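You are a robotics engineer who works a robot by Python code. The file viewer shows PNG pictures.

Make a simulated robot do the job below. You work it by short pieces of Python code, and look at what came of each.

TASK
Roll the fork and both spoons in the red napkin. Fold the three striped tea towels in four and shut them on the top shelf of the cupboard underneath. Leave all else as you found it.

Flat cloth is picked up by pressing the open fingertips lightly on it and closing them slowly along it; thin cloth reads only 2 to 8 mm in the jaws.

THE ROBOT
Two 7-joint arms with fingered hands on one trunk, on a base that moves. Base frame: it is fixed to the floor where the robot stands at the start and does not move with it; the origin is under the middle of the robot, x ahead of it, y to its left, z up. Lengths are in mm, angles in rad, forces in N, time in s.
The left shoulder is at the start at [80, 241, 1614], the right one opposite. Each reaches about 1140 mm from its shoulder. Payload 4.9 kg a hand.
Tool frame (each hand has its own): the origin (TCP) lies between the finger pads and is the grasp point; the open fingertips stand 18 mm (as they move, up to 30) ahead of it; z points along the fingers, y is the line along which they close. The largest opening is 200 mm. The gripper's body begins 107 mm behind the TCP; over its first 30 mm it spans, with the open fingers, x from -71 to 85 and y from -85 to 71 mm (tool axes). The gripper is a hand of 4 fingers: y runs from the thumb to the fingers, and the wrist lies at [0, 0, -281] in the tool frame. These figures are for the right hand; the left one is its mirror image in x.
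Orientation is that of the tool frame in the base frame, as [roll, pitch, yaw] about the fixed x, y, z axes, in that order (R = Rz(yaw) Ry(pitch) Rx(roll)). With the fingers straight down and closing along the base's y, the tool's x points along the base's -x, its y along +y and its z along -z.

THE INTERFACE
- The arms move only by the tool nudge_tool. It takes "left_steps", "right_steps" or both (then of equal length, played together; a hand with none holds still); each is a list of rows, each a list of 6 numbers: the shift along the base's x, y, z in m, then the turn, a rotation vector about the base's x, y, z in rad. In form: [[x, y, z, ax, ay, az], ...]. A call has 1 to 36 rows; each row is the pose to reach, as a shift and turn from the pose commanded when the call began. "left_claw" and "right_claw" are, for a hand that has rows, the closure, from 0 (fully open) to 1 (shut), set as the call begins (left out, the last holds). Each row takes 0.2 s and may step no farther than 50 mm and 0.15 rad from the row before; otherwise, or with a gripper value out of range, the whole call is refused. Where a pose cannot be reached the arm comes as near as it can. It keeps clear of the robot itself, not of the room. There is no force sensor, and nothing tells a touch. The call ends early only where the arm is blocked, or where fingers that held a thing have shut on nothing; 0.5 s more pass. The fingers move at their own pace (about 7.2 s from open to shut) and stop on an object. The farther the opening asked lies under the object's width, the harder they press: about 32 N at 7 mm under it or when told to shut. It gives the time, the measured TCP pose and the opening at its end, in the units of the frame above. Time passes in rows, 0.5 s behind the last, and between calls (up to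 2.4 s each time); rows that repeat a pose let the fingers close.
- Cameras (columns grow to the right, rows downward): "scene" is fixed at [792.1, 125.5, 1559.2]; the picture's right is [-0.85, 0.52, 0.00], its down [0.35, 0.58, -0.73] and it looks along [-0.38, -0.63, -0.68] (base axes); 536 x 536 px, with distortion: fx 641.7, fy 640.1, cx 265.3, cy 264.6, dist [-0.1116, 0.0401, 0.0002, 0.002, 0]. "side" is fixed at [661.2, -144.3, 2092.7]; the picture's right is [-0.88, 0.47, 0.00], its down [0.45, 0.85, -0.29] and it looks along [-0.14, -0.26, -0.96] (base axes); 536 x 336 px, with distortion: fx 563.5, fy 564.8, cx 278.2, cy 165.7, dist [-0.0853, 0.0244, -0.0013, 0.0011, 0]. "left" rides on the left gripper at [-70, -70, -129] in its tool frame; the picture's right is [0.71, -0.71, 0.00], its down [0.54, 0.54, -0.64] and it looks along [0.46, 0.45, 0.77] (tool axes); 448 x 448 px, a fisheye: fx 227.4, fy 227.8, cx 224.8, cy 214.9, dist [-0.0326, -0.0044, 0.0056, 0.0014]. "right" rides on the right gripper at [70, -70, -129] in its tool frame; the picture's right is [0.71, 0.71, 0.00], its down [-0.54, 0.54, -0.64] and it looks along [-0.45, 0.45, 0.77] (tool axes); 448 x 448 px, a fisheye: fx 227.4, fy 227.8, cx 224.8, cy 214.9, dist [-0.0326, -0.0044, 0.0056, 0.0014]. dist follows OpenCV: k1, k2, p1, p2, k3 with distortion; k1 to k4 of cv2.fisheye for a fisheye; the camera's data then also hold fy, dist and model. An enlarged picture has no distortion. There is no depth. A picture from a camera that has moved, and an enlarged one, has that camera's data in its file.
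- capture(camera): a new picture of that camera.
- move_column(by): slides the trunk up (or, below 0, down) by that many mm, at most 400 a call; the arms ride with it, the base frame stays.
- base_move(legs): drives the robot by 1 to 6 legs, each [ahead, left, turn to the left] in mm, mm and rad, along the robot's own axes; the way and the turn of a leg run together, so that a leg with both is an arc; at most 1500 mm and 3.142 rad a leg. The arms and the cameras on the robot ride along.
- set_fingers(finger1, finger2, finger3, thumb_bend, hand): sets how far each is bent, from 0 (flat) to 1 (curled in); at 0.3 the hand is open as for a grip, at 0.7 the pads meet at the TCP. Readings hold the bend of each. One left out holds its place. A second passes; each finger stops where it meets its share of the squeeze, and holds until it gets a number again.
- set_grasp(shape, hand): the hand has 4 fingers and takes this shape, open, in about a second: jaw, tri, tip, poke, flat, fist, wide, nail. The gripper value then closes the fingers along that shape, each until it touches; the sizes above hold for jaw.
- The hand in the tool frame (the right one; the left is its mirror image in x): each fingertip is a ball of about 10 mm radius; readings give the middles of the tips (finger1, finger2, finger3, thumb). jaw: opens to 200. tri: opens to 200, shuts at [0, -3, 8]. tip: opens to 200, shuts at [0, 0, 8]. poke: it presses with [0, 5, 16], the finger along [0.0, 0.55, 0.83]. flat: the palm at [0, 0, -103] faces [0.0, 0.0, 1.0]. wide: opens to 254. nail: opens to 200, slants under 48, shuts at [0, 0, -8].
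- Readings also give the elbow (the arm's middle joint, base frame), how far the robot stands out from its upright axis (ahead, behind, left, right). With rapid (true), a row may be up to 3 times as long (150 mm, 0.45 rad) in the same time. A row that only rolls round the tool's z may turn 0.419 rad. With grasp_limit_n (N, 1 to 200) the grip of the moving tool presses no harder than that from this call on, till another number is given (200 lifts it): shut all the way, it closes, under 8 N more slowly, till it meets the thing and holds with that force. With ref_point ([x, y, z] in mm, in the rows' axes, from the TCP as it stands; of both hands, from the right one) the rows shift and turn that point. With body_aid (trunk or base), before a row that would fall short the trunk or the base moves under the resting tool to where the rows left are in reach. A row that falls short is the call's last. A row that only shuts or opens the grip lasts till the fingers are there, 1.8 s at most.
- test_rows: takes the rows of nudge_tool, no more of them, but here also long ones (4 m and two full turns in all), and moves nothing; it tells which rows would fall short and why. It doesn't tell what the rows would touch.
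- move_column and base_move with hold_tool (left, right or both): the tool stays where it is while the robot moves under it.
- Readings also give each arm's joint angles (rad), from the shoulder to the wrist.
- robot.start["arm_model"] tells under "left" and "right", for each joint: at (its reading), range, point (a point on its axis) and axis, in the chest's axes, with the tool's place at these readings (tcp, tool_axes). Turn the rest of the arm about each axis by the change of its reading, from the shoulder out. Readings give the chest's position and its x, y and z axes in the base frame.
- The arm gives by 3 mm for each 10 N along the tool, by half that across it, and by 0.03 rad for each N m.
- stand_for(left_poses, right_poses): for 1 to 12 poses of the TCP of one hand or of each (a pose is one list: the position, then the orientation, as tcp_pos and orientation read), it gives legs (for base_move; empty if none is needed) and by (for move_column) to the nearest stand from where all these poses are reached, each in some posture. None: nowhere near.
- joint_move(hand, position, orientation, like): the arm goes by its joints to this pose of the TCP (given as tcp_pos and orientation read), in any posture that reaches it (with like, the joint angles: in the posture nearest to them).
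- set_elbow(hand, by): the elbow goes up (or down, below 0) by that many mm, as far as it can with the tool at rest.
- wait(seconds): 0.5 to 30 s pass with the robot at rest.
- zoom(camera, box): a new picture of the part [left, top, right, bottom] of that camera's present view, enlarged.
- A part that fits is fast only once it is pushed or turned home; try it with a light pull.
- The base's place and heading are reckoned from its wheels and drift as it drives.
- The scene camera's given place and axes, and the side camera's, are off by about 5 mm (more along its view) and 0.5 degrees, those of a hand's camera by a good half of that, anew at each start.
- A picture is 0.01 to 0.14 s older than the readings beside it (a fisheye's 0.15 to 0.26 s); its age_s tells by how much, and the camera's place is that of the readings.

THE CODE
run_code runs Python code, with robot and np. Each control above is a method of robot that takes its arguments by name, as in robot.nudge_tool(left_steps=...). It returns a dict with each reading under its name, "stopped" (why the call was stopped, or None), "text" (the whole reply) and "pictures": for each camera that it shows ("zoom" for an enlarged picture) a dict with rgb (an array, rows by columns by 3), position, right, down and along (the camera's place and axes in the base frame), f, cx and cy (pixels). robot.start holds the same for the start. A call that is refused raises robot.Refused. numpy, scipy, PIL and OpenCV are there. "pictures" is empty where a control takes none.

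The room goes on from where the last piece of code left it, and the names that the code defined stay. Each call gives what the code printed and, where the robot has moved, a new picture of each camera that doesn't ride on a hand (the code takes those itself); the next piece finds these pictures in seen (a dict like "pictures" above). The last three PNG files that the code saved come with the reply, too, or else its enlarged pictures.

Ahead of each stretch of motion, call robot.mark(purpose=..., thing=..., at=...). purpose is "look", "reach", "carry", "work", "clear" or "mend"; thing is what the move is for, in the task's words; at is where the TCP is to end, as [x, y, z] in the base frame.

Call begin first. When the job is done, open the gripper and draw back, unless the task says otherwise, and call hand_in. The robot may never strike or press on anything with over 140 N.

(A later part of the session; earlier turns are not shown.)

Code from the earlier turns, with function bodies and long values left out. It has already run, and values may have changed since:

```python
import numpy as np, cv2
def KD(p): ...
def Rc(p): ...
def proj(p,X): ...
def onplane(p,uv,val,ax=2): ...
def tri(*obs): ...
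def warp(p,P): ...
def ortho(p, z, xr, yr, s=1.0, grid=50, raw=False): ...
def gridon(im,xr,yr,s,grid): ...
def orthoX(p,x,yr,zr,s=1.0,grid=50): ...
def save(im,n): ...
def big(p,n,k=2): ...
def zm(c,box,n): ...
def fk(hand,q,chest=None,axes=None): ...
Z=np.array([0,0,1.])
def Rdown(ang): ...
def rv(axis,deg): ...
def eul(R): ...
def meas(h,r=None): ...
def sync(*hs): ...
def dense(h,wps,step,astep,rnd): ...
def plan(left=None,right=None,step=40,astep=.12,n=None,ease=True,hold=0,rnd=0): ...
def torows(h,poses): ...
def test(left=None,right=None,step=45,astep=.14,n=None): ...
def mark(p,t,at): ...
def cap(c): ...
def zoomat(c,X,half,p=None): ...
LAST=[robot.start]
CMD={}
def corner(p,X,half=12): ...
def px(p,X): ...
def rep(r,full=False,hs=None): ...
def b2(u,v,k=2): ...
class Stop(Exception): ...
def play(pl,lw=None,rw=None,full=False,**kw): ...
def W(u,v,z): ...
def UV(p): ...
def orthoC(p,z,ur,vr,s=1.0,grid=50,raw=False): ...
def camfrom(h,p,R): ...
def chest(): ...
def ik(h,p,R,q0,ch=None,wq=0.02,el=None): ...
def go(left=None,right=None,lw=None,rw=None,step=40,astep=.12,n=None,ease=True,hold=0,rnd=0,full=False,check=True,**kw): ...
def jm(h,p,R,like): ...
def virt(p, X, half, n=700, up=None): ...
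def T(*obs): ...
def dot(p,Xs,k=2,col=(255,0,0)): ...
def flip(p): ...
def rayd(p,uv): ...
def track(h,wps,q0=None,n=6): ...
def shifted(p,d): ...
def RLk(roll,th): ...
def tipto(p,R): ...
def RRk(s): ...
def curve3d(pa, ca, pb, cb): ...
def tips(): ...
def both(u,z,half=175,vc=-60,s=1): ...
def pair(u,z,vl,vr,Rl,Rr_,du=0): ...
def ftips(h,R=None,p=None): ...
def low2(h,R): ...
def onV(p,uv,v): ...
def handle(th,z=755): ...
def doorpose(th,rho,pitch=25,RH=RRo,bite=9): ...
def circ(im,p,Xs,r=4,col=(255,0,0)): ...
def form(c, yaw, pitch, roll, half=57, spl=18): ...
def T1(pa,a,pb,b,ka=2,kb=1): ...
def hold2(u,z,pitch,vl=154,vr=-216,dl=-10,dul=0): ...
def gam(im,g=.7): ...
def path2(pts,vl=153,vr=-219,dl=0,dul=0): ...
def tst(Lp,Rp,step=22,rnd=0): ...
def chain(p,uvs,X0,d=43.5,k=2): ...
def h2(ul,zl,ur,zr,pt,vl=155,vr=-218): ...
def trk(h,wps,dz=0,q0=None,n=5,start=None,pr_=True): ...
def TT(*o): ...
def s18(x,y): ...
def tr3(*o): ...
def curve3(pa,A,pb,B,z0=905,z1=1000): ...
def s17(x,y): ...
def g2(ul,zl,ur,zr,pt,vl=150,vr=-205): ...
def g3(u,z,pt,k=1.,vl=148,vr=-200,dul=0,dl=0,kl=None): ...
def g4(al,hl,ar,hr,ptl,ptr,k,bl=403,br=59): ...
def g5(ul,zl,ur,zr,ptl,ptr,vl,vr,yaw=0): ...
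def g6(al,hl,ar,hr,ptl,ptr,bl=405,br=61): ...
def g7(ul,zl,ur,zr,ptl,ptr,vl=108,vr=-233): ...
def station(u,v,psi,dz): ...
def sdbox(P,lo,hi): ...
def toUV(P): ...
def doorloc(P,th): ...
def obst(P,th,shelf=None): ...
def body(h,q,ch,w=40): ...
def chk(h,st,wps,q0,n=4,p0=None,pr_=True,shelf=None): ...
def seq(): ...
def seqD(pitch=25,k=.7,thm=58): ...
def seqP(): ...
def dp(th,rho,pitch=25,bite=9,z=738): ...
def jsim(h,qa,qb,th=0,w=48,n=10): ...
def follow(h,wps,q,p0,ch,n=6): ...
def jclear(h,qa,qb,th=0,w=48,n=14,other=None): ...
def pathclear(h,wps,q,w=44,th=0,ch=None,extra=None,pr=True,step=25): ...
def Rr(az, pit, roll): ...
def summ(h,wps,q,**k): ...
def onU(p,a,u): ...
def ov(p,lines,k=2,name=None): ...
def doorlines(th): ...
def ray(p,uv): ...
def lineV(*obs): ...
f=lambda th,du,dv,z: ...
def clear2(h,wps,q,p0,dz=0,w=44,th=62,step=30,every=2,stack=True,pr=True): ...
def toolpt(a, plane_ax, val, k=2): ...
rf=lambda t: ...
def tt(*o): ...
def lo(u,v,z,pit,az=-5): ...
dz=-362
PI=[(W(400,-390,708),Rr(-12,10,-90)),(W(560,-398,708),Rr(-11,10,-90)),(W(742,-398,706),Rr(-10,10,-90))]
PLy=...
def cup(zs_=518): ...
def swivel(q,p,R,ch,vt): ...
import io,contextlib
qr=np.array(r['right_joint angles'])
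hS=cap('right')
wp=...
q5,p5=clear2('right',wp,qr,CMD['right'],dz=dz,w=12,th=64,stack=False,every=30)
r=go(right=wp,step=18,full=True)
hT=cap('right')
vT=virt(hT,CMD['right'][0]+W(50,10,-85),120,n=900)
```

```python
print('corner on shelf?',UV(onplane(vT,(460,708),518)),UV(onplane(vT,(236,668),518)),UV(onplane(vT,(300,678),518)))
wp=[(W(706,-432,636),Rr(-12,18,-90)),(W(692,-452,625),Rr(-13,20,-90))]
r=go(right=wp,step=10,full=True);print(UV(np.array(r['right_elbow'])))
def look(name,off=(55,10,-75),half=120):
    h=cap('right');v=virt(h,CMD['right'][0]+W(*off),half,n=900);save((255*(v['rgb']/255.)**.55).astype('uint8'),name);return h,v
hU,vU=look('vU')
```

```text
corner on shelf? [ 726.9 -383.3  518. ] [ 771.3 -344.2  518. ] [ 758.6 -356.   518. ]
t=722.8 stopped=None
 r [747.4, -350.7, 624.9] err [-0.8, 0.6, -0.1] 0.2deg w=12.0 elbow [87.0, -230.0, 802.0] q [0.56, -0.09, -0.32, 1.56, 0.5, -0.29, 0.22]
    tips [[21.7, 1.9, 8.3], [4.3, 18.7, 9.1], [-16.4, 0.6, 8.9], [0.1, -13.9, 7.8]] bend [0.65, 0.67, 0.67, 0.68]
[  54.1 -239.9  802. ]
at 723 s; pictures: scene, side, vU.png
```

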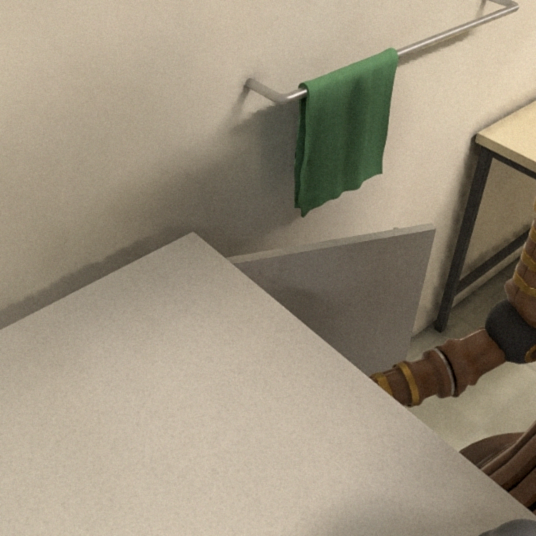

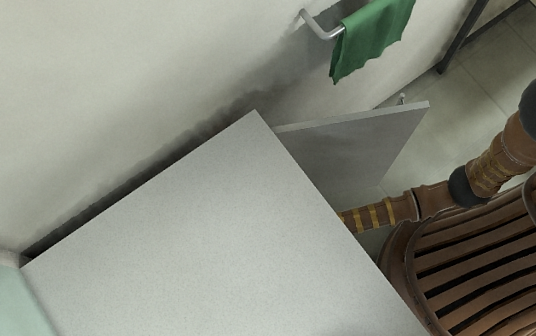

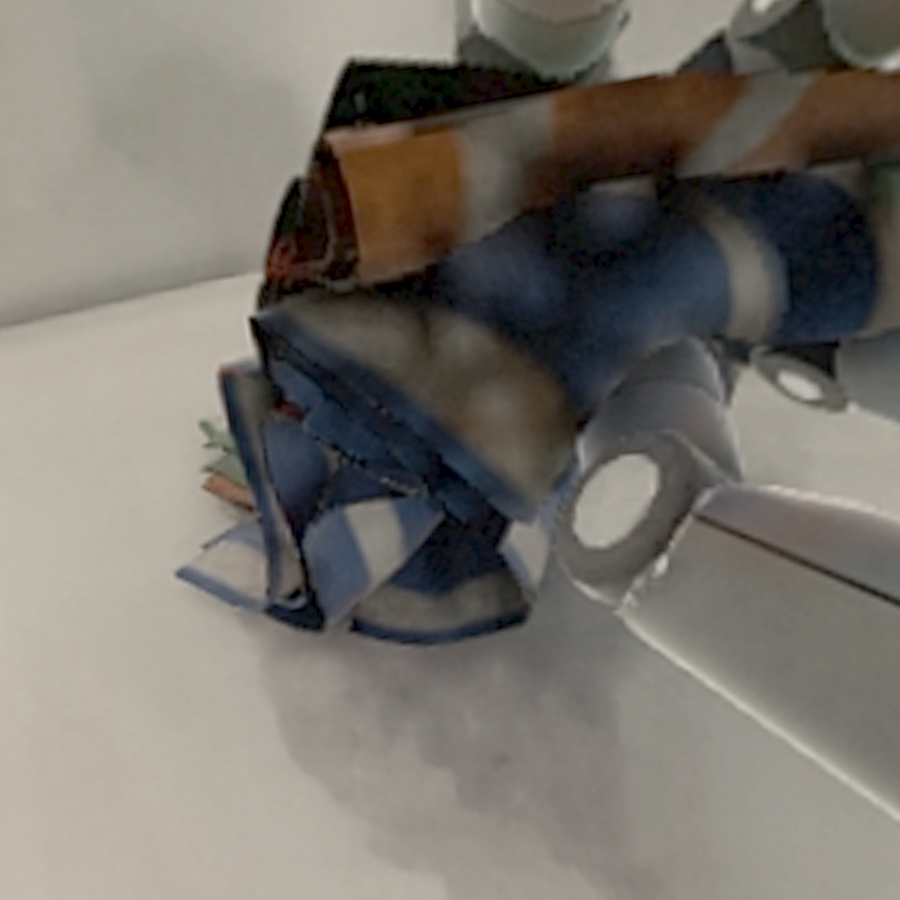

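```python
wp=[(W(668,-470,612),Rr(-13,23,-90)),(W(634,-482,594),Rr(-12,26,-90))]
qr=np.array(LAST[0]['right_joint angles'])
q5,p5=clear2('right',wp+[(W(590,-484,570),Rr(-10,31,-90)),(W(562,-482,551),Rr(-9,35,-90))],qr,CMD['right'],dz=dz,w=12,th=64,stack=False,every=3)
r=go(right=wp,step=12,full=True);print(UV(np.array(r['right_elbow'])))
hV,vV=look('vV',(60,10,-50))
```

```text
2 [ 629 -482  591] q [ 0.58 -0.15 -0.18  1.6   0.67 -0.47 -0.  ] e0 el [  34 -225  804] wr [ 383 -431  717] shelf:43 ceil:91 top:92
5 [ 562 -482  551] q [ 0.6  -0.22 -0.1   1.65  0.65 -0.65 -0.07] e0 el [  10 -206  806] wr [ 335 -446  712] shelf:9 door:64 sideR:94
  worst [('shelf', 9), ('door', 64), ('ceil', 77), ('top', 80), ('sideL', 89)]
t=725.0 stopped=None
 r [694.4, -388.6, 593.7] err [-0.5, 0.5, -0.3] 0.2deg w=12.0 elbow [65.0, -217.0, 804.0] q [0.64, -0.15, -0.25, 1.61, 0.65, -0.46, 0.0]
    tips [[22.0, 2.8, 7.7], [4.3, 18.7, 9.1], [-16.4, 0.6, 8.9], [0.1, -13.9, 7.8]] bend [0.65, 0.67, 0.67, 0.68]
[  34.2 -223.9  804. ]
at 725 s; pictures: scene, side, vV.png
```

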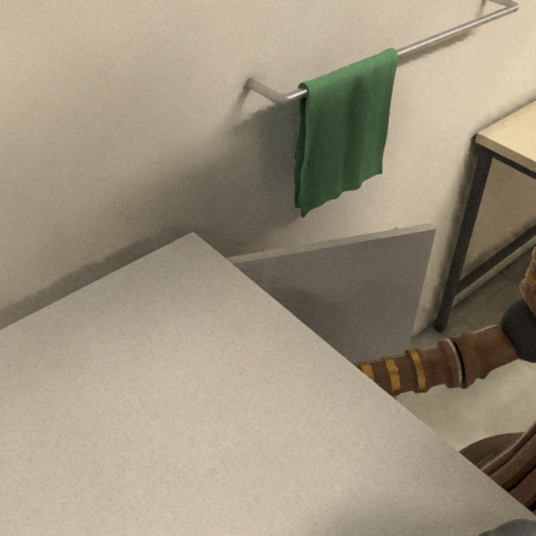

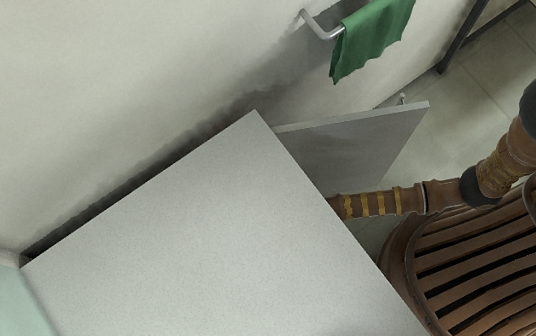

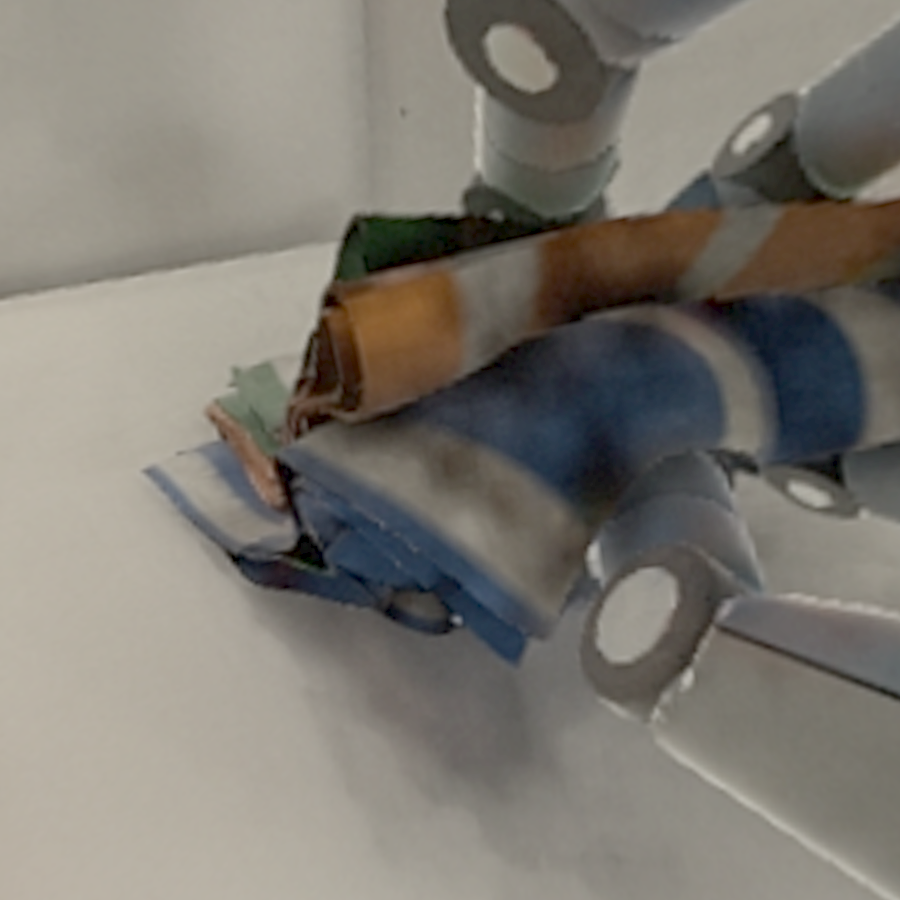

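```python
wp=[(W(606,-485,576),Rr(-11,32,-90)),(W(592,-486,561),Rr(-10,38,-90)),(W(592,-487,548),Rr(-10,42,-90))]
qr=np.array(LAST[0]['right_joint angles'])
q5,p5=clear2('right',wp+[(W(500,-470,550),Rr(-10,42,-90)),(W(420,-440,600),Rr(-10,38,-90))],qr,CMD['right'],dz=dz,w=12,th=64,stack=False,every=2)
r=go(right=wp,step=12,full=True);print(UV(np.array(r['right_elbow'])),UV(ftips('right')))
hW,vW=look('vW',(40,10,-20));big(hW,'hW')
```

```text
1 [ 592 -486  561] q [ 0.68 -0.15 -0.22  1.65  0.49 -0.71  0.11] e0 el [  35 -220  804] wr [ 374 -448  734] shelf:19 ceil:80 top:80
3 [ 550 -479  549] q [ 0.69 -0.22 -0.19  1.71  0.45 -0.78  0.1 ] e0 el [  16 -200  806] wr [ 345 -443  737] shelf:7 door:71 top:82
5 [ 493 -467  554] q [ 0.69 -0.34 -0.11  1.82  0.53 -0.81 -0.01] e0 el [ -22 -164  816] wr [ 286 -431  741] shelf:12 door:57 sideL:103
7 [ 444 -449  585] q [ 0.67 -0.46 -0.04  1.96  0.62 -0.82 -0.09] e0 el [ -63 -127  833] wr [ 230 -411  762] shelf:43 door:49 dish:104
8 [ 420 -440  600] q [ 0.66 -0.53 -0.01  2.02  0.68 -0.82 -0.13] e0 el [ -84 -110  844] wr [ 202 -402  773] door:46 shelf:62 dish:99
  worst [('shelf', 6), ('door', 46), ('top', 78), ('ceil', 78), ('sideR', 90)]
t=727.5 stopped=None
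 r [653.7, -399.5, 549.4] err [-0.3, 0.4, 1.4] 0.1deg w=12.0 elbow [71.0, -221.0, 803.0] q [0.67, -0.13, -0.24, 1.64, 0.4, -0.76, 0.18]
    tips [[17.2, 5.2, 6.6], [5.6, 16.5, 7.2], [-16.1, -1.7, 9.2], [-0.5, -15.1, 8.4]] bend [0.67, 0.67, 0.67, 0.68]
[  39.6 -228.7  803. ] [[ 608.7 -481.3  555.4]
 [ 606.2 -497.3  554.8]
 [ 588.7 -496.8  532.5]
 [ 592.7 -476.6  534.2]]
at 728 s; pictures: scene, side, vW.png, hW.png
```

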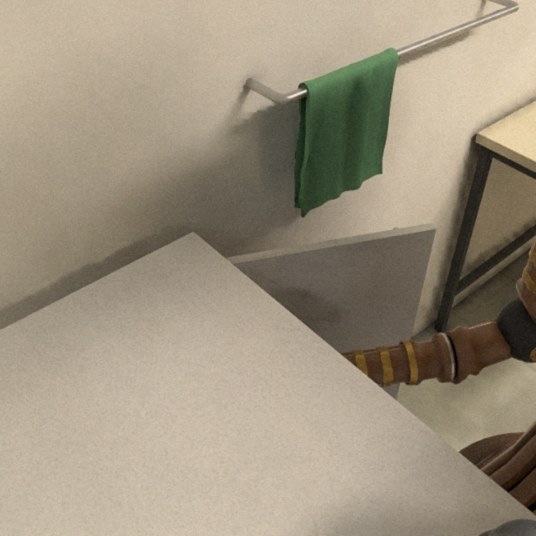

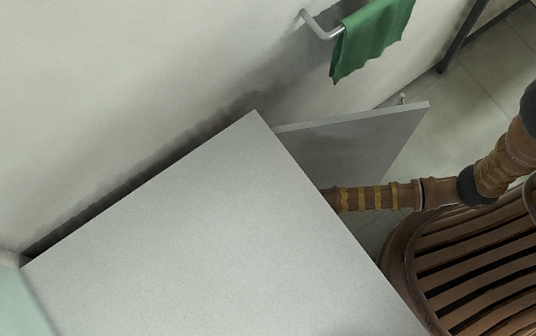

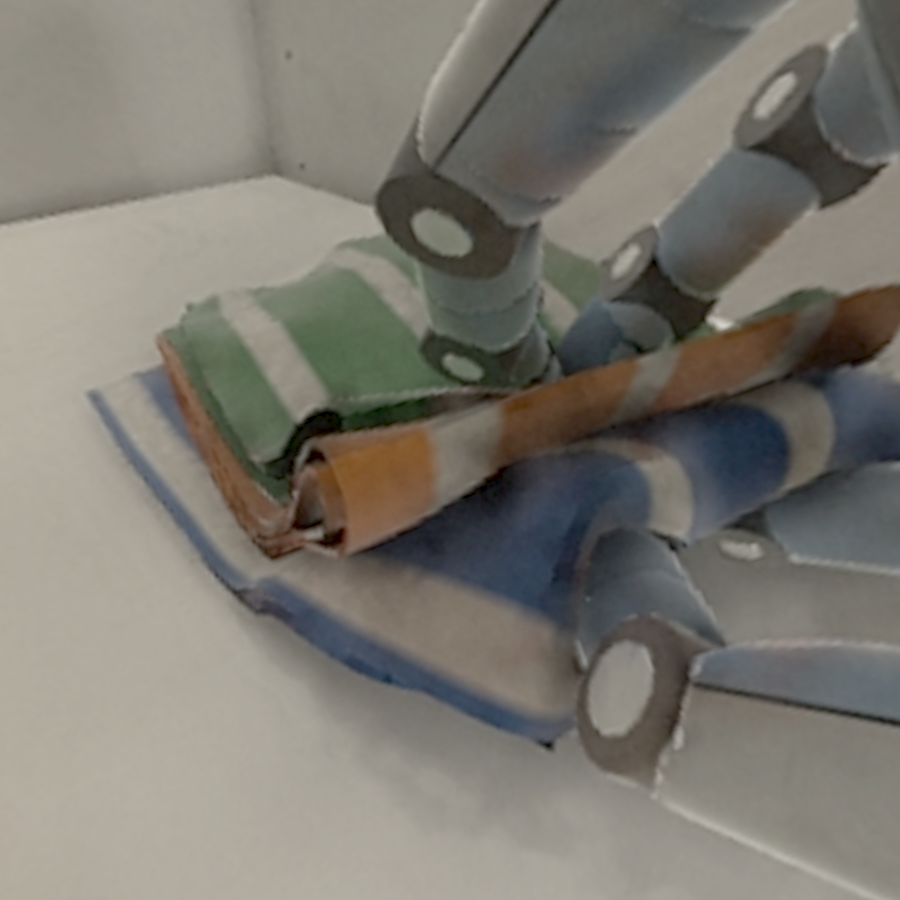

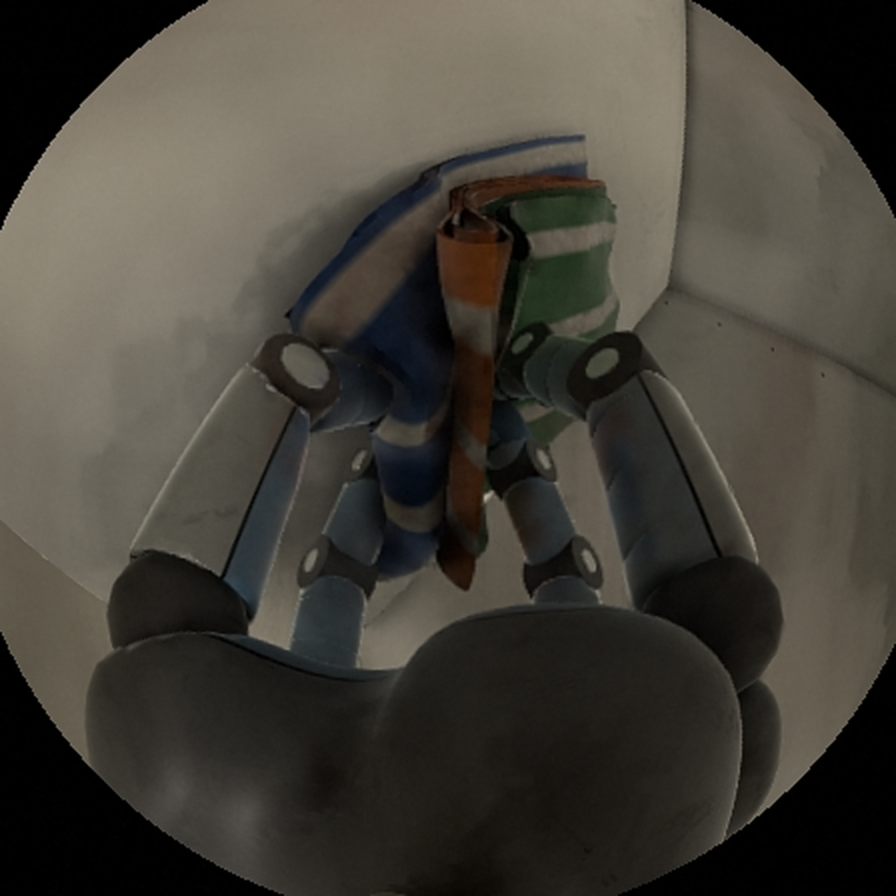

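```python
wp=[(W(500,-471,551),Rr(-10,42,-90)),(W(455,-462,570),Rr(-10,40,-90))]
print(tst(None,wp,40))
mark('clear','striped tea towels',wp[-1][0])
r=robot.set_fingers(finger1=0.5,finger2=0.5,hand='right');rep(r,True,hs=['right'])
r=go(right=wp,step=42,full=True);print(UV(np.array(r['right_elbow'])),UV(ftips('right')))
hX,vX=look('vX',(170,-30,-40),150);big(hX,'hX')
```

```text
every row is in reach
t=729.0 stopped=None
 r [653.7, -399.3, 547.7] err [-0.3, 0.6, -0.3] 0.2deg w=19.9 elbow [72.0, -222.0, 803.0] q [0.67, -0.13, -0.24, 1.64, 0.4, -0.76, 0.19]
    tips [[33.7, 1.6, 7.7], [3.9, 34.0, 9.9], [-8.6, 4.0, 5.3], [-0.8, -7.5, 3.5]] bend [0.61, 0.6, 0.71, 0.68]
t=731.7 stopped=None
 r [514.8, -394.0, 569.8] err [-0.1, 0.2, -0.2] 0.2deg w=44.7 elbow [-71.0, -216.0, 830.0] q [0.22, -0.44, 0.21, 1.91, 0.55, -0.7, 0.16]
    tips [[58.8, 0.3, 7.8], [0.2, 58.8, 7.9], [-7.2, 6.3, 4.0], [-0.5, -5.9, 3.6]] bend [0.5, 0.5, 0.72, 0.71]
[-100.4 -204.   830. ] [[ 494.5 -427.   597. ]
 [ 480.2 -508.5  596.9]
 [ 456.  -471.9  566.9]
 [ 455.5 -458.2  564.2]]
at 732 s; pictures: scene, side, vX.png, hX.png
```

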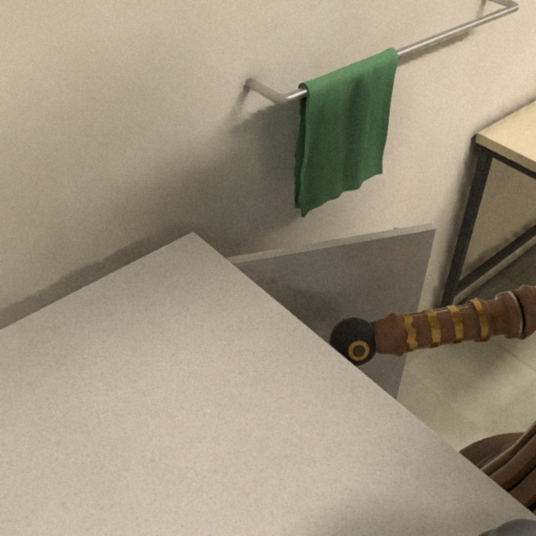

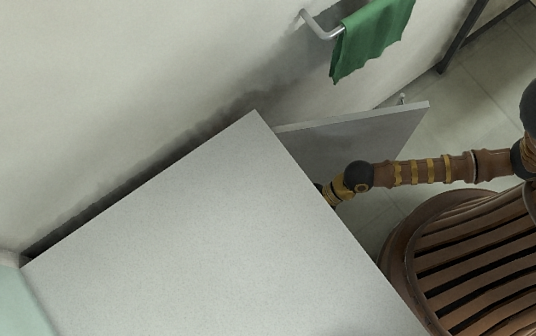

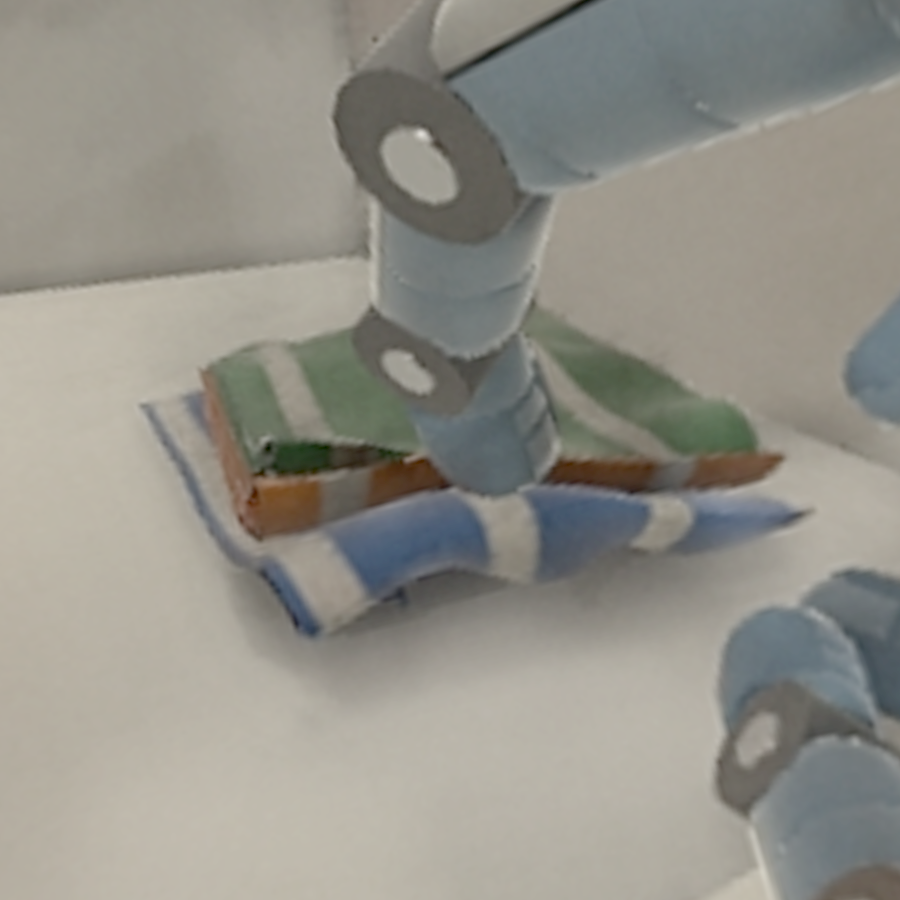

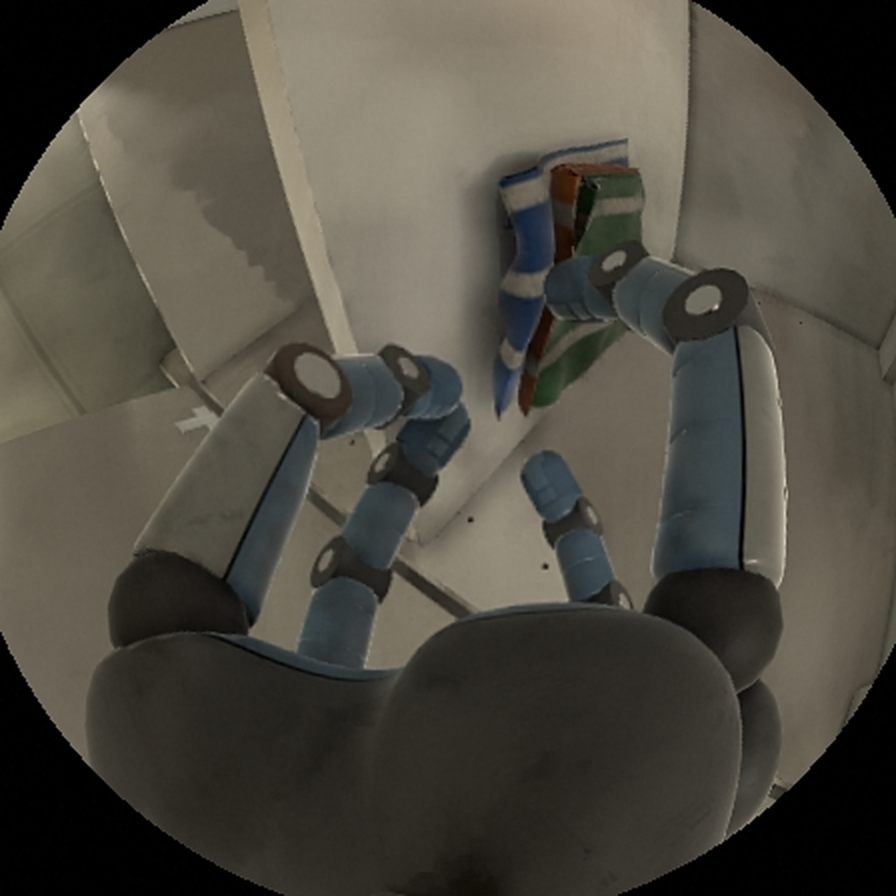

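```python
wp=[(W(420,-440,640),Rr(-10,32,-90)),(W(385,-420,690),Rr(-8,24,-90))]
qr=np.array(LAST[0]['right_joint angles'])
q5,p5=clear2('right',wp+[(W(280,-375,690),Rr(-8,15,-90))],qr,CMD['right'],dz=dz,w=46,th=64,stack=False,every=2)
r=go(right=wp,rw=46,step=25,full=True);print(UV(np.array(r['right_elbow'])))
hY=cap('right');big(hY,'hY')
vY=virt(hY,W(660,-490,530),170,n=900);save((255*(vY['rgb']/255.)**.55).astype('uint8'),'vY')
```

```text
1 [ 430 -446  620] q [ 0.2  -0.55  0.23  2.03  0.66 -0.63  0.12] e0 el [-144 -189  850] wr [ 202 -406  778] door:42 shelf:69 dish:103
3 [ 401 -429  667] q [ 0.13 -0.68  0.27  2.13  0.84 -0.5   0.02] e0 el [-198 -191  880] wr [ 156 -391  797] door:35 top:102 dish:102
5 [ 360 -409  690] q [-0.09 -0.87  0.31  2.16  1.09 -0.22 -0.11] e0 el [-268 -242  932] wr [ 102 -373  794] door:28 top:110 dish:121
7 [ 306 -386  690] q [ 0.24 -0.92  0.24  2.13  1.79 -0.43 -0.95] e0 el [-265 -131  950] wr [  41 -349  773] door:38 dish:136 top:140
8 [ 280 -375  690] q [ 0.36 -0.96  0.23  2.1   1.92 -0.56 -1.12] e0 el [-257  -91  960] wr [  12 -337  763] door:50 dish:144 top:160
  worst [('door', 27), ('shelf', 43), ('dish', 100), ('top', 102), ('ceil', 108)]
t=733.7 stopped=None
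 r [439.0, -362.4, 689.9] err [-0.7, -0.1, -0.1] 0.2deg w=46.4 elbow [-204.0, -247.0, 904.0] q [0.02, -0.77, 0.3, 2.18, 0.92, -0.38, -0.0]
    tips [[32.5, -0.1, 8.5], [0.0, 32.5, 8.1], [-33.3, -0.1, 8.2], [0.3, -33.2, 8.4]] bend [0.61, 0.61, 0.61, 0.61]
[-236.4 -216.2  904. ]
at 734 s; pictures: scene, side, hY.png, vY.png
```

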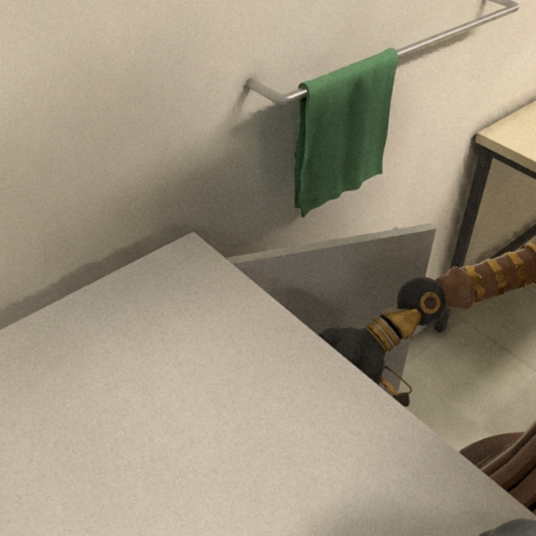

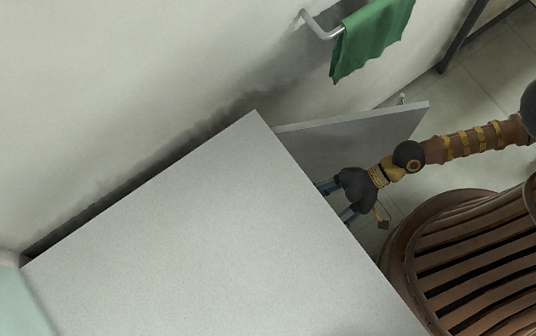

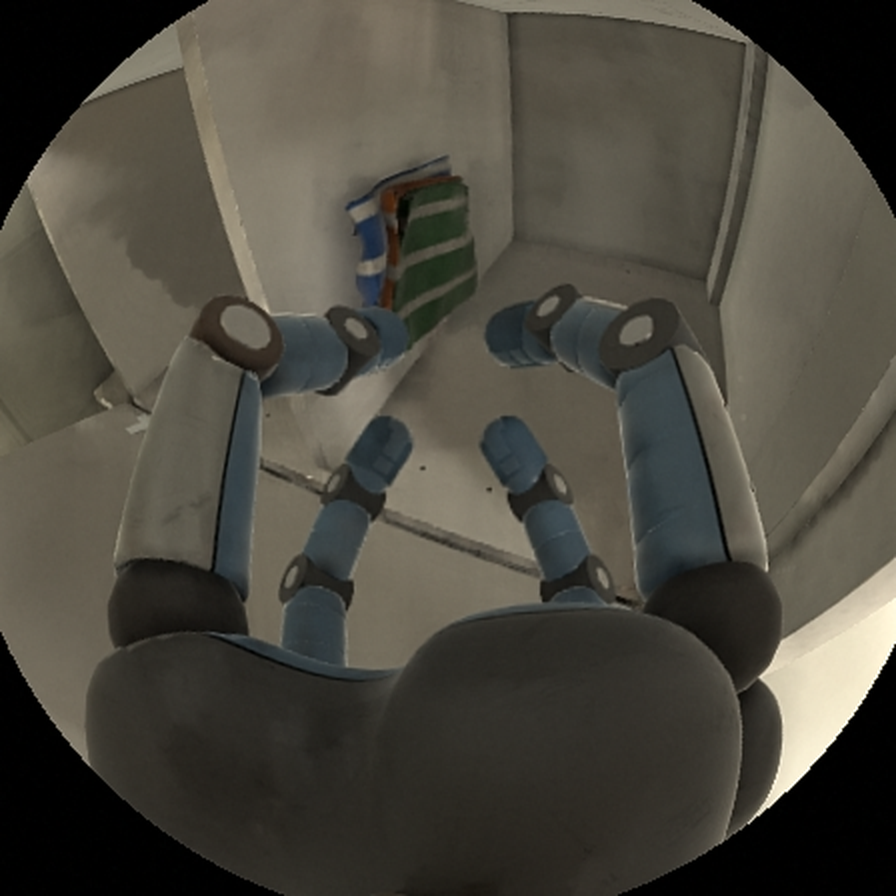

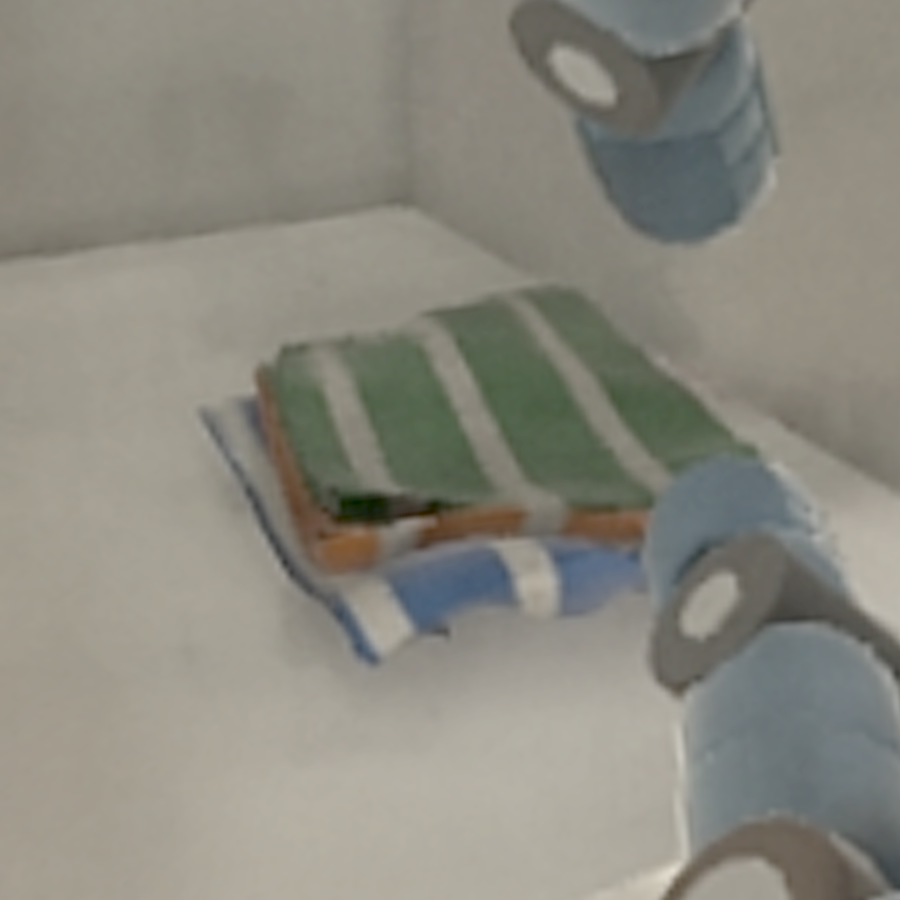

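```python
print(UV(np.array(hX['position'])),UV(np.array(hY['position'])),UV(np.array(hW['position'])))
for nm,a,b in [('blue far L',(141,405),(199,410)),('blue near L',(312,636),(373,664)),('orange far L',(201,372),(258,368)),('orange near L',(260,538),(330,574)),('green far L',(215,362),(280,346)),('green near L',(262,438),(335,490)),('g s1 far',(268,345),(325,345)),('g s1 near',(320,440),(385,490)),('blue s2 near',(518,580),(545,616)),('blue under',(403,605),(447,637))]:
    print(nm,tt((vX,a),(vY,b)))
print('green far R',[UV(onplane(vY,(570,288),z)).round() for z in (525,535,545)])
print('green near R', [UV(onplane(vX,(758,450),z)).round() for z in (530,540,550)],'orange near R',[UV(onplane(vX,(783,457),z)).round() for z in (530,540)],'blue near R',[UV(onplane(vX,(813,512),z)).round() for z in (520,530,540)])
zz=zoomat('right',W(660,-490,530),150)
save((255*(zz['rgb']/255.)**.55).astype('uint8'),'zz')
o=orthoC(hY,535,(480,860),(-640,-340),2.4,raw=True);save((255*(np.array(o)/255.)**.55).astype('uint8'),'oY')
```

```text
[ 374.5 -347.4  651.9] [ 281.1 -305.9  742.1] [ 513.6 -372.7  634.8]
blue far L (array([ 783., -425.,  508.]), [0.4, 0.4])
blue near L (array([ 566., -418.,  516.]), [0.5, 0.5])
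orange far L (array([ 818., -463.,  508.]), [1.2, 1.2])
orange near L (array([ 599., -417.,  529.]), [0.8, 0.8])
green far L (array([ 850., -482.,  503.]), [4.2, 4.2])
green near L (array([ 603., -422.,  557.]), [0.8, 0.8])
g s1 far (array([ 799., -492.,  522.]), [0.6, 0.6])
g s1 near (array([ 605., -439.,  552.]), [0.9, 0.9])
blue s2 near (array([ 562., -477.,  518.]), [1.1, 1.1])
blue under (array([ 580., -450.,  508.]), [0.2, 0.2])
green far R [array([ 810., -633.,  525.]), array([ 786., -618.,  535.]), array([ 762., -602.,  545.])]
green near R [array([ 574., -581.,  530.]), array([ 557., -562.,  540.]), array([ 541., -543.,  550.])] orange near R [array([ 565., -584.,  530.]), array([ 550., -564.,  540.])] blue near R [array([ 546., -577.,  520.]), array([ 533., -560.,  530.]), array([ 520., -542.,  540.])]
at 734 s; pictures: zz.png, oY.png
```

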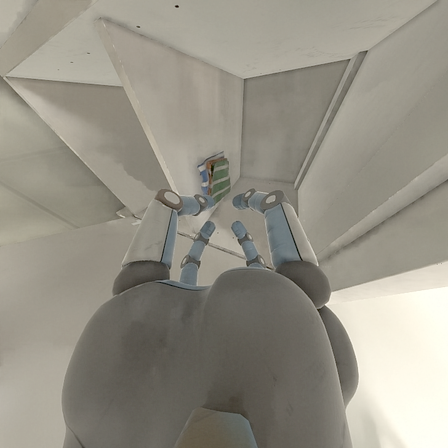

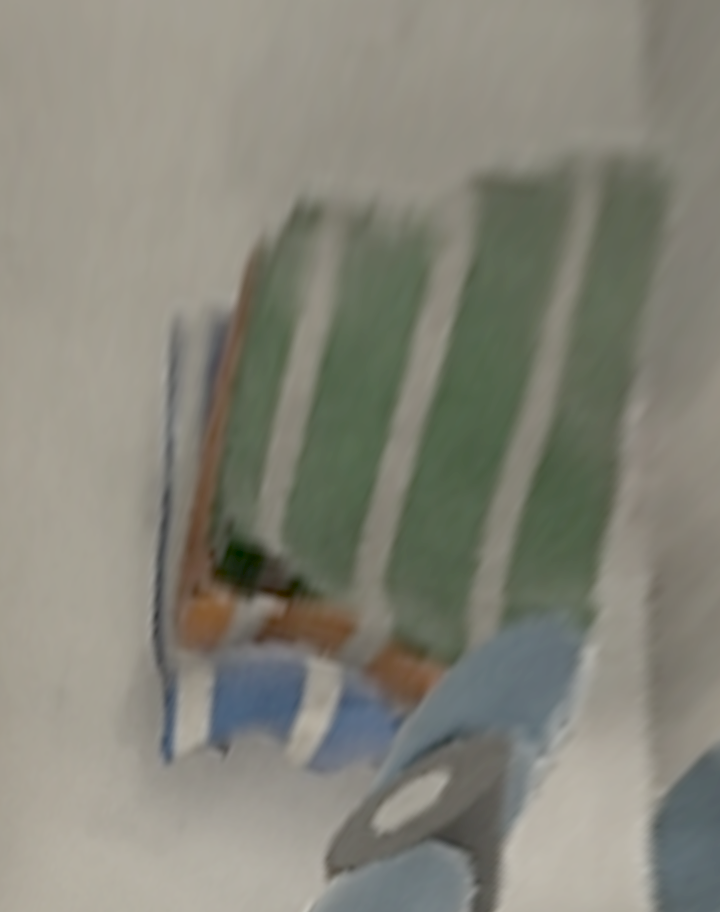

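```python
qr=np.array(LAST[0]['right_joint angles'])
def quiet(*a,**k):
    b=io.StringIO()
    with contextlib.redirect_stdout(b): out=clear2(*a,**k)
    return out,b.getvalue().strip().split('\n')
for az1,pit1 in [(-8,15),(-14,20),(-18,15),(-20,20),(-20,8),(-14,8),(-8,5)]:
    wp=[(W(335,-405,690),Rr(az1,pit1,-90)),(W(275,-380,690),Rr(-10,8,-90))]
    (q_,p_),L=quiet('right',wp,qr,CMD['right'],dz=dz,w=46,th=64,stack=False,every=1,step=18)
    print(az1,pit1,L[-2],L[-1])
```

```text
-8 15 6 [ 275 -380  690] q [ 0.49 -0.91  0.22  2.01  2.09 -0.72 -1.32] e0 el [-223  -58  946] wr [   1 -332  729] door:52 dish:153 top:170   worst [('door', 20), ('top', 108), ('dish', 118), ('ceil', 120), ('sideL', 146)]
-14 20 6 [ 275 -380  690] q [-0.49 -1.08  0.15  2.01  0.83  0.59  0.26] e0 el [-304 -379 1006] wr [   1 -332  729] door:52 dish:153 top:170   worst [('door', 35), ('top', 106), ('dish', 112), ('ceil', 118), ('sideL', 144)]
-18 15 6 [ 275 -380  690] q [-0.47 -1.08  0.15  2.01  0.81  0.58  0.27] e0 el [-305 -375 1006] wr [   1 -332  729] door:52 dish:153 top:170   worst [('door', 40), ('top', 107), ('dish', 109), ('ceil', 119), ('sideL', 144)]
-20 20 6 [ 275 -380  690] q [-0.45 -1.08  0.15  2.01  0.77  0.56  0.31] e0 el [-308 -365 1004] wr [   1 -332  729] door:52 dish:153 top:170   worst [('door', 44), ('dish', 106), ('top', 106), ('ceil', 117), ('sideL', 143)]
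-20 8 6 [ 275 -380  690] q [-0.47 -1.08  0.15  2.01  0.8   0.57  0.28] e0 el [-306 -372 1005] wr [   1 -332  729] door:52 dish:153 top:170   worst [('door', 42), ('dish', 108), ('top', 109), ('ceil', 121), ('sideL', 144)]
-14 8 6 [ 275 -380  690] q [-0.48 -1.08  0.15  2.01  0.82  0.58  0.27] e0 el [-304 -378 1006] wr [   1 -332  729] door:52 dish:153 top:170   worst [('door', 30), ('top', 109), ('dish', 114), ('ceil', 122), ('sideL', 145)]
-8 5 6 [ 275 -380  690] q [ 0.53 -0.91  0.22  2.01  2.06 -0.75 -1.29] e0 el [-214  -50  944] wr [   1 -332  729] door:52 dish:153 top:170   worst [('door', 20), ('top', 110), ('dish', 120), ('ceil', 124), ('sideL', 148)]
at 734 s; pictures: none, as the robot has not moved
```

```python
wp=[(W(335,-403,685),Rr(-18,17,-90)),(W(278,-378,675),Rr(-10,9,-90))]
mark('reach','cupboard door handle',dp(64,-50)[0])
r=go(right=wp,step=20);print(UV(np.array(r['right_elbow'])))
qr=np.array(r['right_joint angles'])
for d_ in (dz,-240,-120,0):
    P,r_,pts=body('right',qr,station(0,0,-8,d_)[0],46);print(d_,UV(pts[3]).round(),sorted({k:int((v-r_).min()) for k,v in obst(P,64).items()}.items(),key=lambda x:x[1])[:3])
sc=cap('scene');sd=cap('side')
print([UV(onplane(sc,a,872)).round() for a in [(433,224),(435,229)]],[UV(onplane(sd,a,872)).round() for a in [(428,101),(430,107)]])
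zd=zoomat('side',W(70,-480,860),90);save(zd['rgb'],'zd')
```

```text
t=735.8 stopped=None
 r [326.9, -335.9, 675.1] err [-1.0, -0.3, 0.1] 0.2deg w=46.4 elbow [-247.0, -412.0, 996.0] q [-0.47, -1.06, 0.14, 1.99, 0.82, 0.57, 0.26]
[-301.9 -373.6  996. ]
-362 [-301. -370.  997.] [('door', 59), ('dish', 146), ('top', 176)]
-240 [-301. -370. 1119.] [('door', 59), ('top', 117), ('dish', 146)]
-120 [-301. -370. 1239.] [('door', 66), ('top', 132), ('dish', 156)]
0 [-301. -370. 1359.] [('door', 148), ('top', 155), ('rtowel', 184)]
[array([  45., -456.,  872.]), array([  53., -445.,  872.])] [array([  38., -455.,  872.]), array([  44., -441.,  872.])]
at 736 s; pictures: scene, side, zd.png
```

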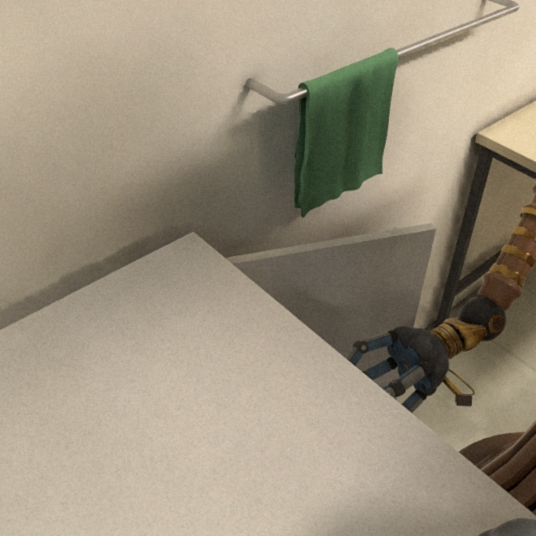

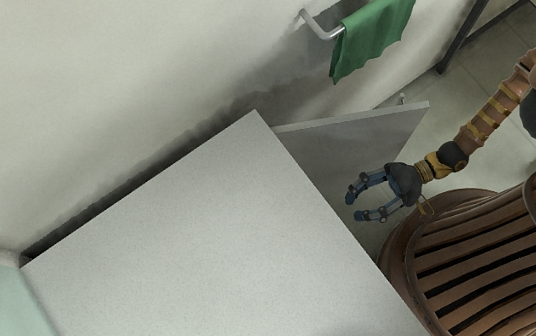

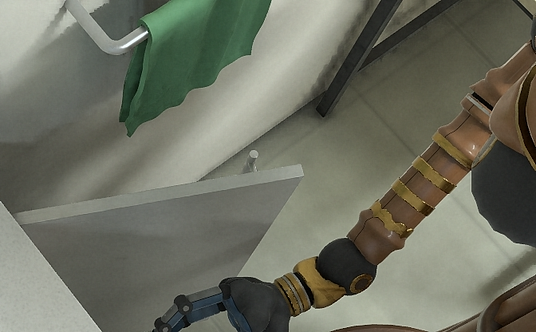

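```python
print('bar top',UV(onplane(zd,(253,154),838)),[UV(handle(t,838)) for t in (63,63.5,64)])
print('door corners',UV(onplane(zd,(301,164),872)),UV(onplane(zd,(304,176),872)),[f(t,-9,427,872) for t in (63,63.5,64)])
r=robot.move_column(by=-dz);LAST[0]=r
for h in CMD: CMD[h]=(CMD[h][0]-Z*dz,CMD[h][1])
rep(r,hs=['left','right']);print(r['chest position'])
qr=np.array(r['right_joint angles'])
TH=63.5;pH,RH_=dp(TH,-48)
PR=[(W(170,-350,935),Rr(-6,10,-90)),(W(50,-342,865),Rr(-3,16,-90)),(W(-8,-385,835),Rr(2,23,-90)),(W(-12,-470,805),Rr(7,27,-90)),(pH-RH_[:,2]*62+Z*10,Rr(12,27,-90)),(pH-RH_[:,2]*30+Z*3,RH_)]
q2,p2=clear2('right',PR,qr,CMD['right'],w=42,th=TH,step=22,stack=False)
print(tst(None,PR,30))
```

```text
bar top [  62.1 -510.9  838. ] [array([  68.1, -509.6,  838. ]), array([  66.9, -512.7,  838. ]), array([  65.8, -515.9,  838. ])]
door corners [  36.4 -456.2  872. ] [  44.2 -441.1  872. ] [array([  47.5, -454.2,  872. ]), array([  45.8, -457.5,  872. ]), array([  44.3, -460.9,  872. ])]
t=740.7 stopped=None
 l [630.9, 109.4, 1358.4] err [-0.1, 0.5, -1.6] 0.2deg w=47.0 elbow [164.0, 203.0, 1174.0] q [-0.36, 0.12, -0.13, 2.46, -0.53, -1.62, -0.45]
 r [327.6, -336.3, 1035.8] err [-0.3, -0.7, -1.2] 0.2deg w=46.4 elbow [-246.0, -414.0, 1358.0] q [-0.47, -1.06, 0.14, 1.98, 0.82, 0.57, 0.25]
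[1.3, -1.8, 1613.6]
1 [ 247 -370 1008] q [-0.52 -1.07  0.1   1.89  0.78  0.68  0.31] e0 el [-296 -388 1362] wr [ -27 -327 1053] door:113 top:137 rtowel:185
3 [ 216 -362  978] q [-0.55 -1.06  0.06  1.79  0.74  0.77  0.36] e0 el [-292 -396 1361] wr [ -59 -325 1025] door:84 top:155 rtowel:192
5 [ 184 -354  949] q [-0.57 -1.05  0.02  1.68  0.71  0.87  0.41] e0 el [-286 -400 1355] wr [ -90 -322  997] door:62 top:181 rtowel:199
7 [ 150 -349  923] q [-0.58 -1.04 -0.01  1.58  0.68  0.94  0.44] e0 el [-283 -401 1352] wr [-125 -322  977] door:48 rtowel:203 rail:206
9 [ 112 -346  901] q [-0.59 -1.04 -0.05  1.5   0.67  0.99  0.47] e0 el [-283 -402 1353] wr [-161 -324  964] door:36 rail:204 rtowel:205
11 [  74 -344  879] q [-0.59 -1.03 -0.08  1.4   0.65  1.04  0.5 ] e0 el [-281 -401 1350] wr [-196 -326  951] door:50 rail:202 rtowel:207
13 [  39 -350  859] q [-0.61 -1.03 -0.1   1.31  0.64  1.08  0.54] e0 el [-278 -406 1350] wr [-229 -341  943] door:59 rail:191 rtowel:199
15 [   6 -374  842] q [-0.66 -1.05 -0.09  1.25  0.63  1.08  0.59] e0 el [-272 -427 1356] wr [-255 -378  944] door:45 rail:163 rtowel:174
17 [  -9 -408  827] q [-0.73 -1.05 -0.07  1.17  0.63  1.08  0.65] e0 el [-258 -449 1356] wr [-265 -423  941] door:36 rail:128 rtowel:141
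19 [ -11 -449  812] q [-0.82 -1.03 -0.05  1.08  0.63  1.1   0.72] e0 el [-236 -472 1350] wr [-262 -475  936] door:29 rail:88 rtowel:100
21 [  -2 -486  795] q [-0.9  -0.99 -0.02  0.95  0.62  1.13  0.8 ] e0 el [-206 -488 1333] wr [-250 -523  922] door:24 rail:54 rtowel:61
23 [  18 -519  774] q [-0.99 -0.9   0.01  0.76  0.61  1.21  0.89] e0 el [-165 -492 1304] wr [-227 -569  901] rail:27 door:29 rtowel:31
25 [  49 -518  750] q [-1.07 -0.74  0.02  0.48  0.59  1.34  0.96] e0 el [-112 -465 1256] wr [-196 -586  868] door:14 rtowel:22 rail:41
  worst [('door', 14), ('rtowel', 22), ('rail', 27), ('wall', 71), ('top', 132)]
every row is in reach
at 741 s; pictures: scene, side
```

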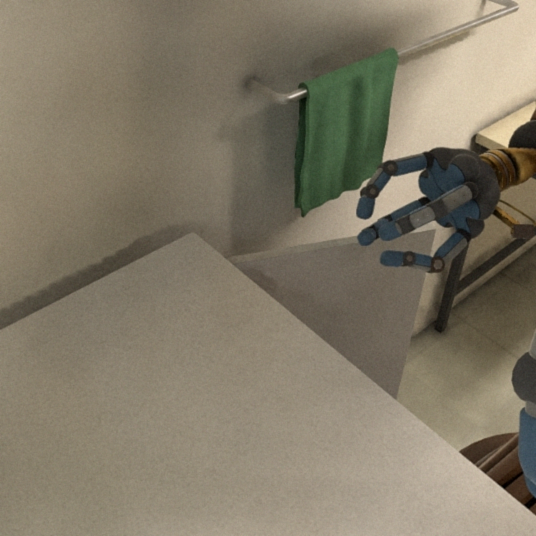

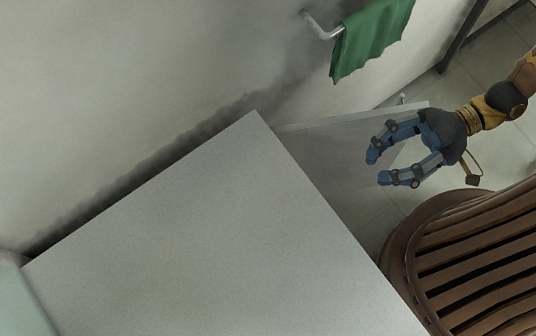

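```python
r=go(right=PR,rw=42,step=32,grasp_limit_n=200)
hZ=cap('right');ov(hZ,doorlines(TH),2,'ovZ');print(UV(ftips('right')))
zd=zoomat('side',W(70,-480,860),90);save(zd['rgb'],'zd')
```

```text
t=745.2 stopped=None
 r [120.1, -505.9, 749.3] err [-0.9, -0.2, -0.2] 0.4deg w=41.8 elbow [-55.0, -486.0, 1262.0] q [-1.06, -0.76, 0.04, 0.54, 0.57, 1.31, 0.95]
[[  58.8 -492.4  764.9]
 [  70.9 -534.7  766. ]
 [  53.3 -538.5  727.1]
 [  41.6 -498.   726.8]]
at 745 s; pictures: scene, side, ovZ.png, zd.png
```

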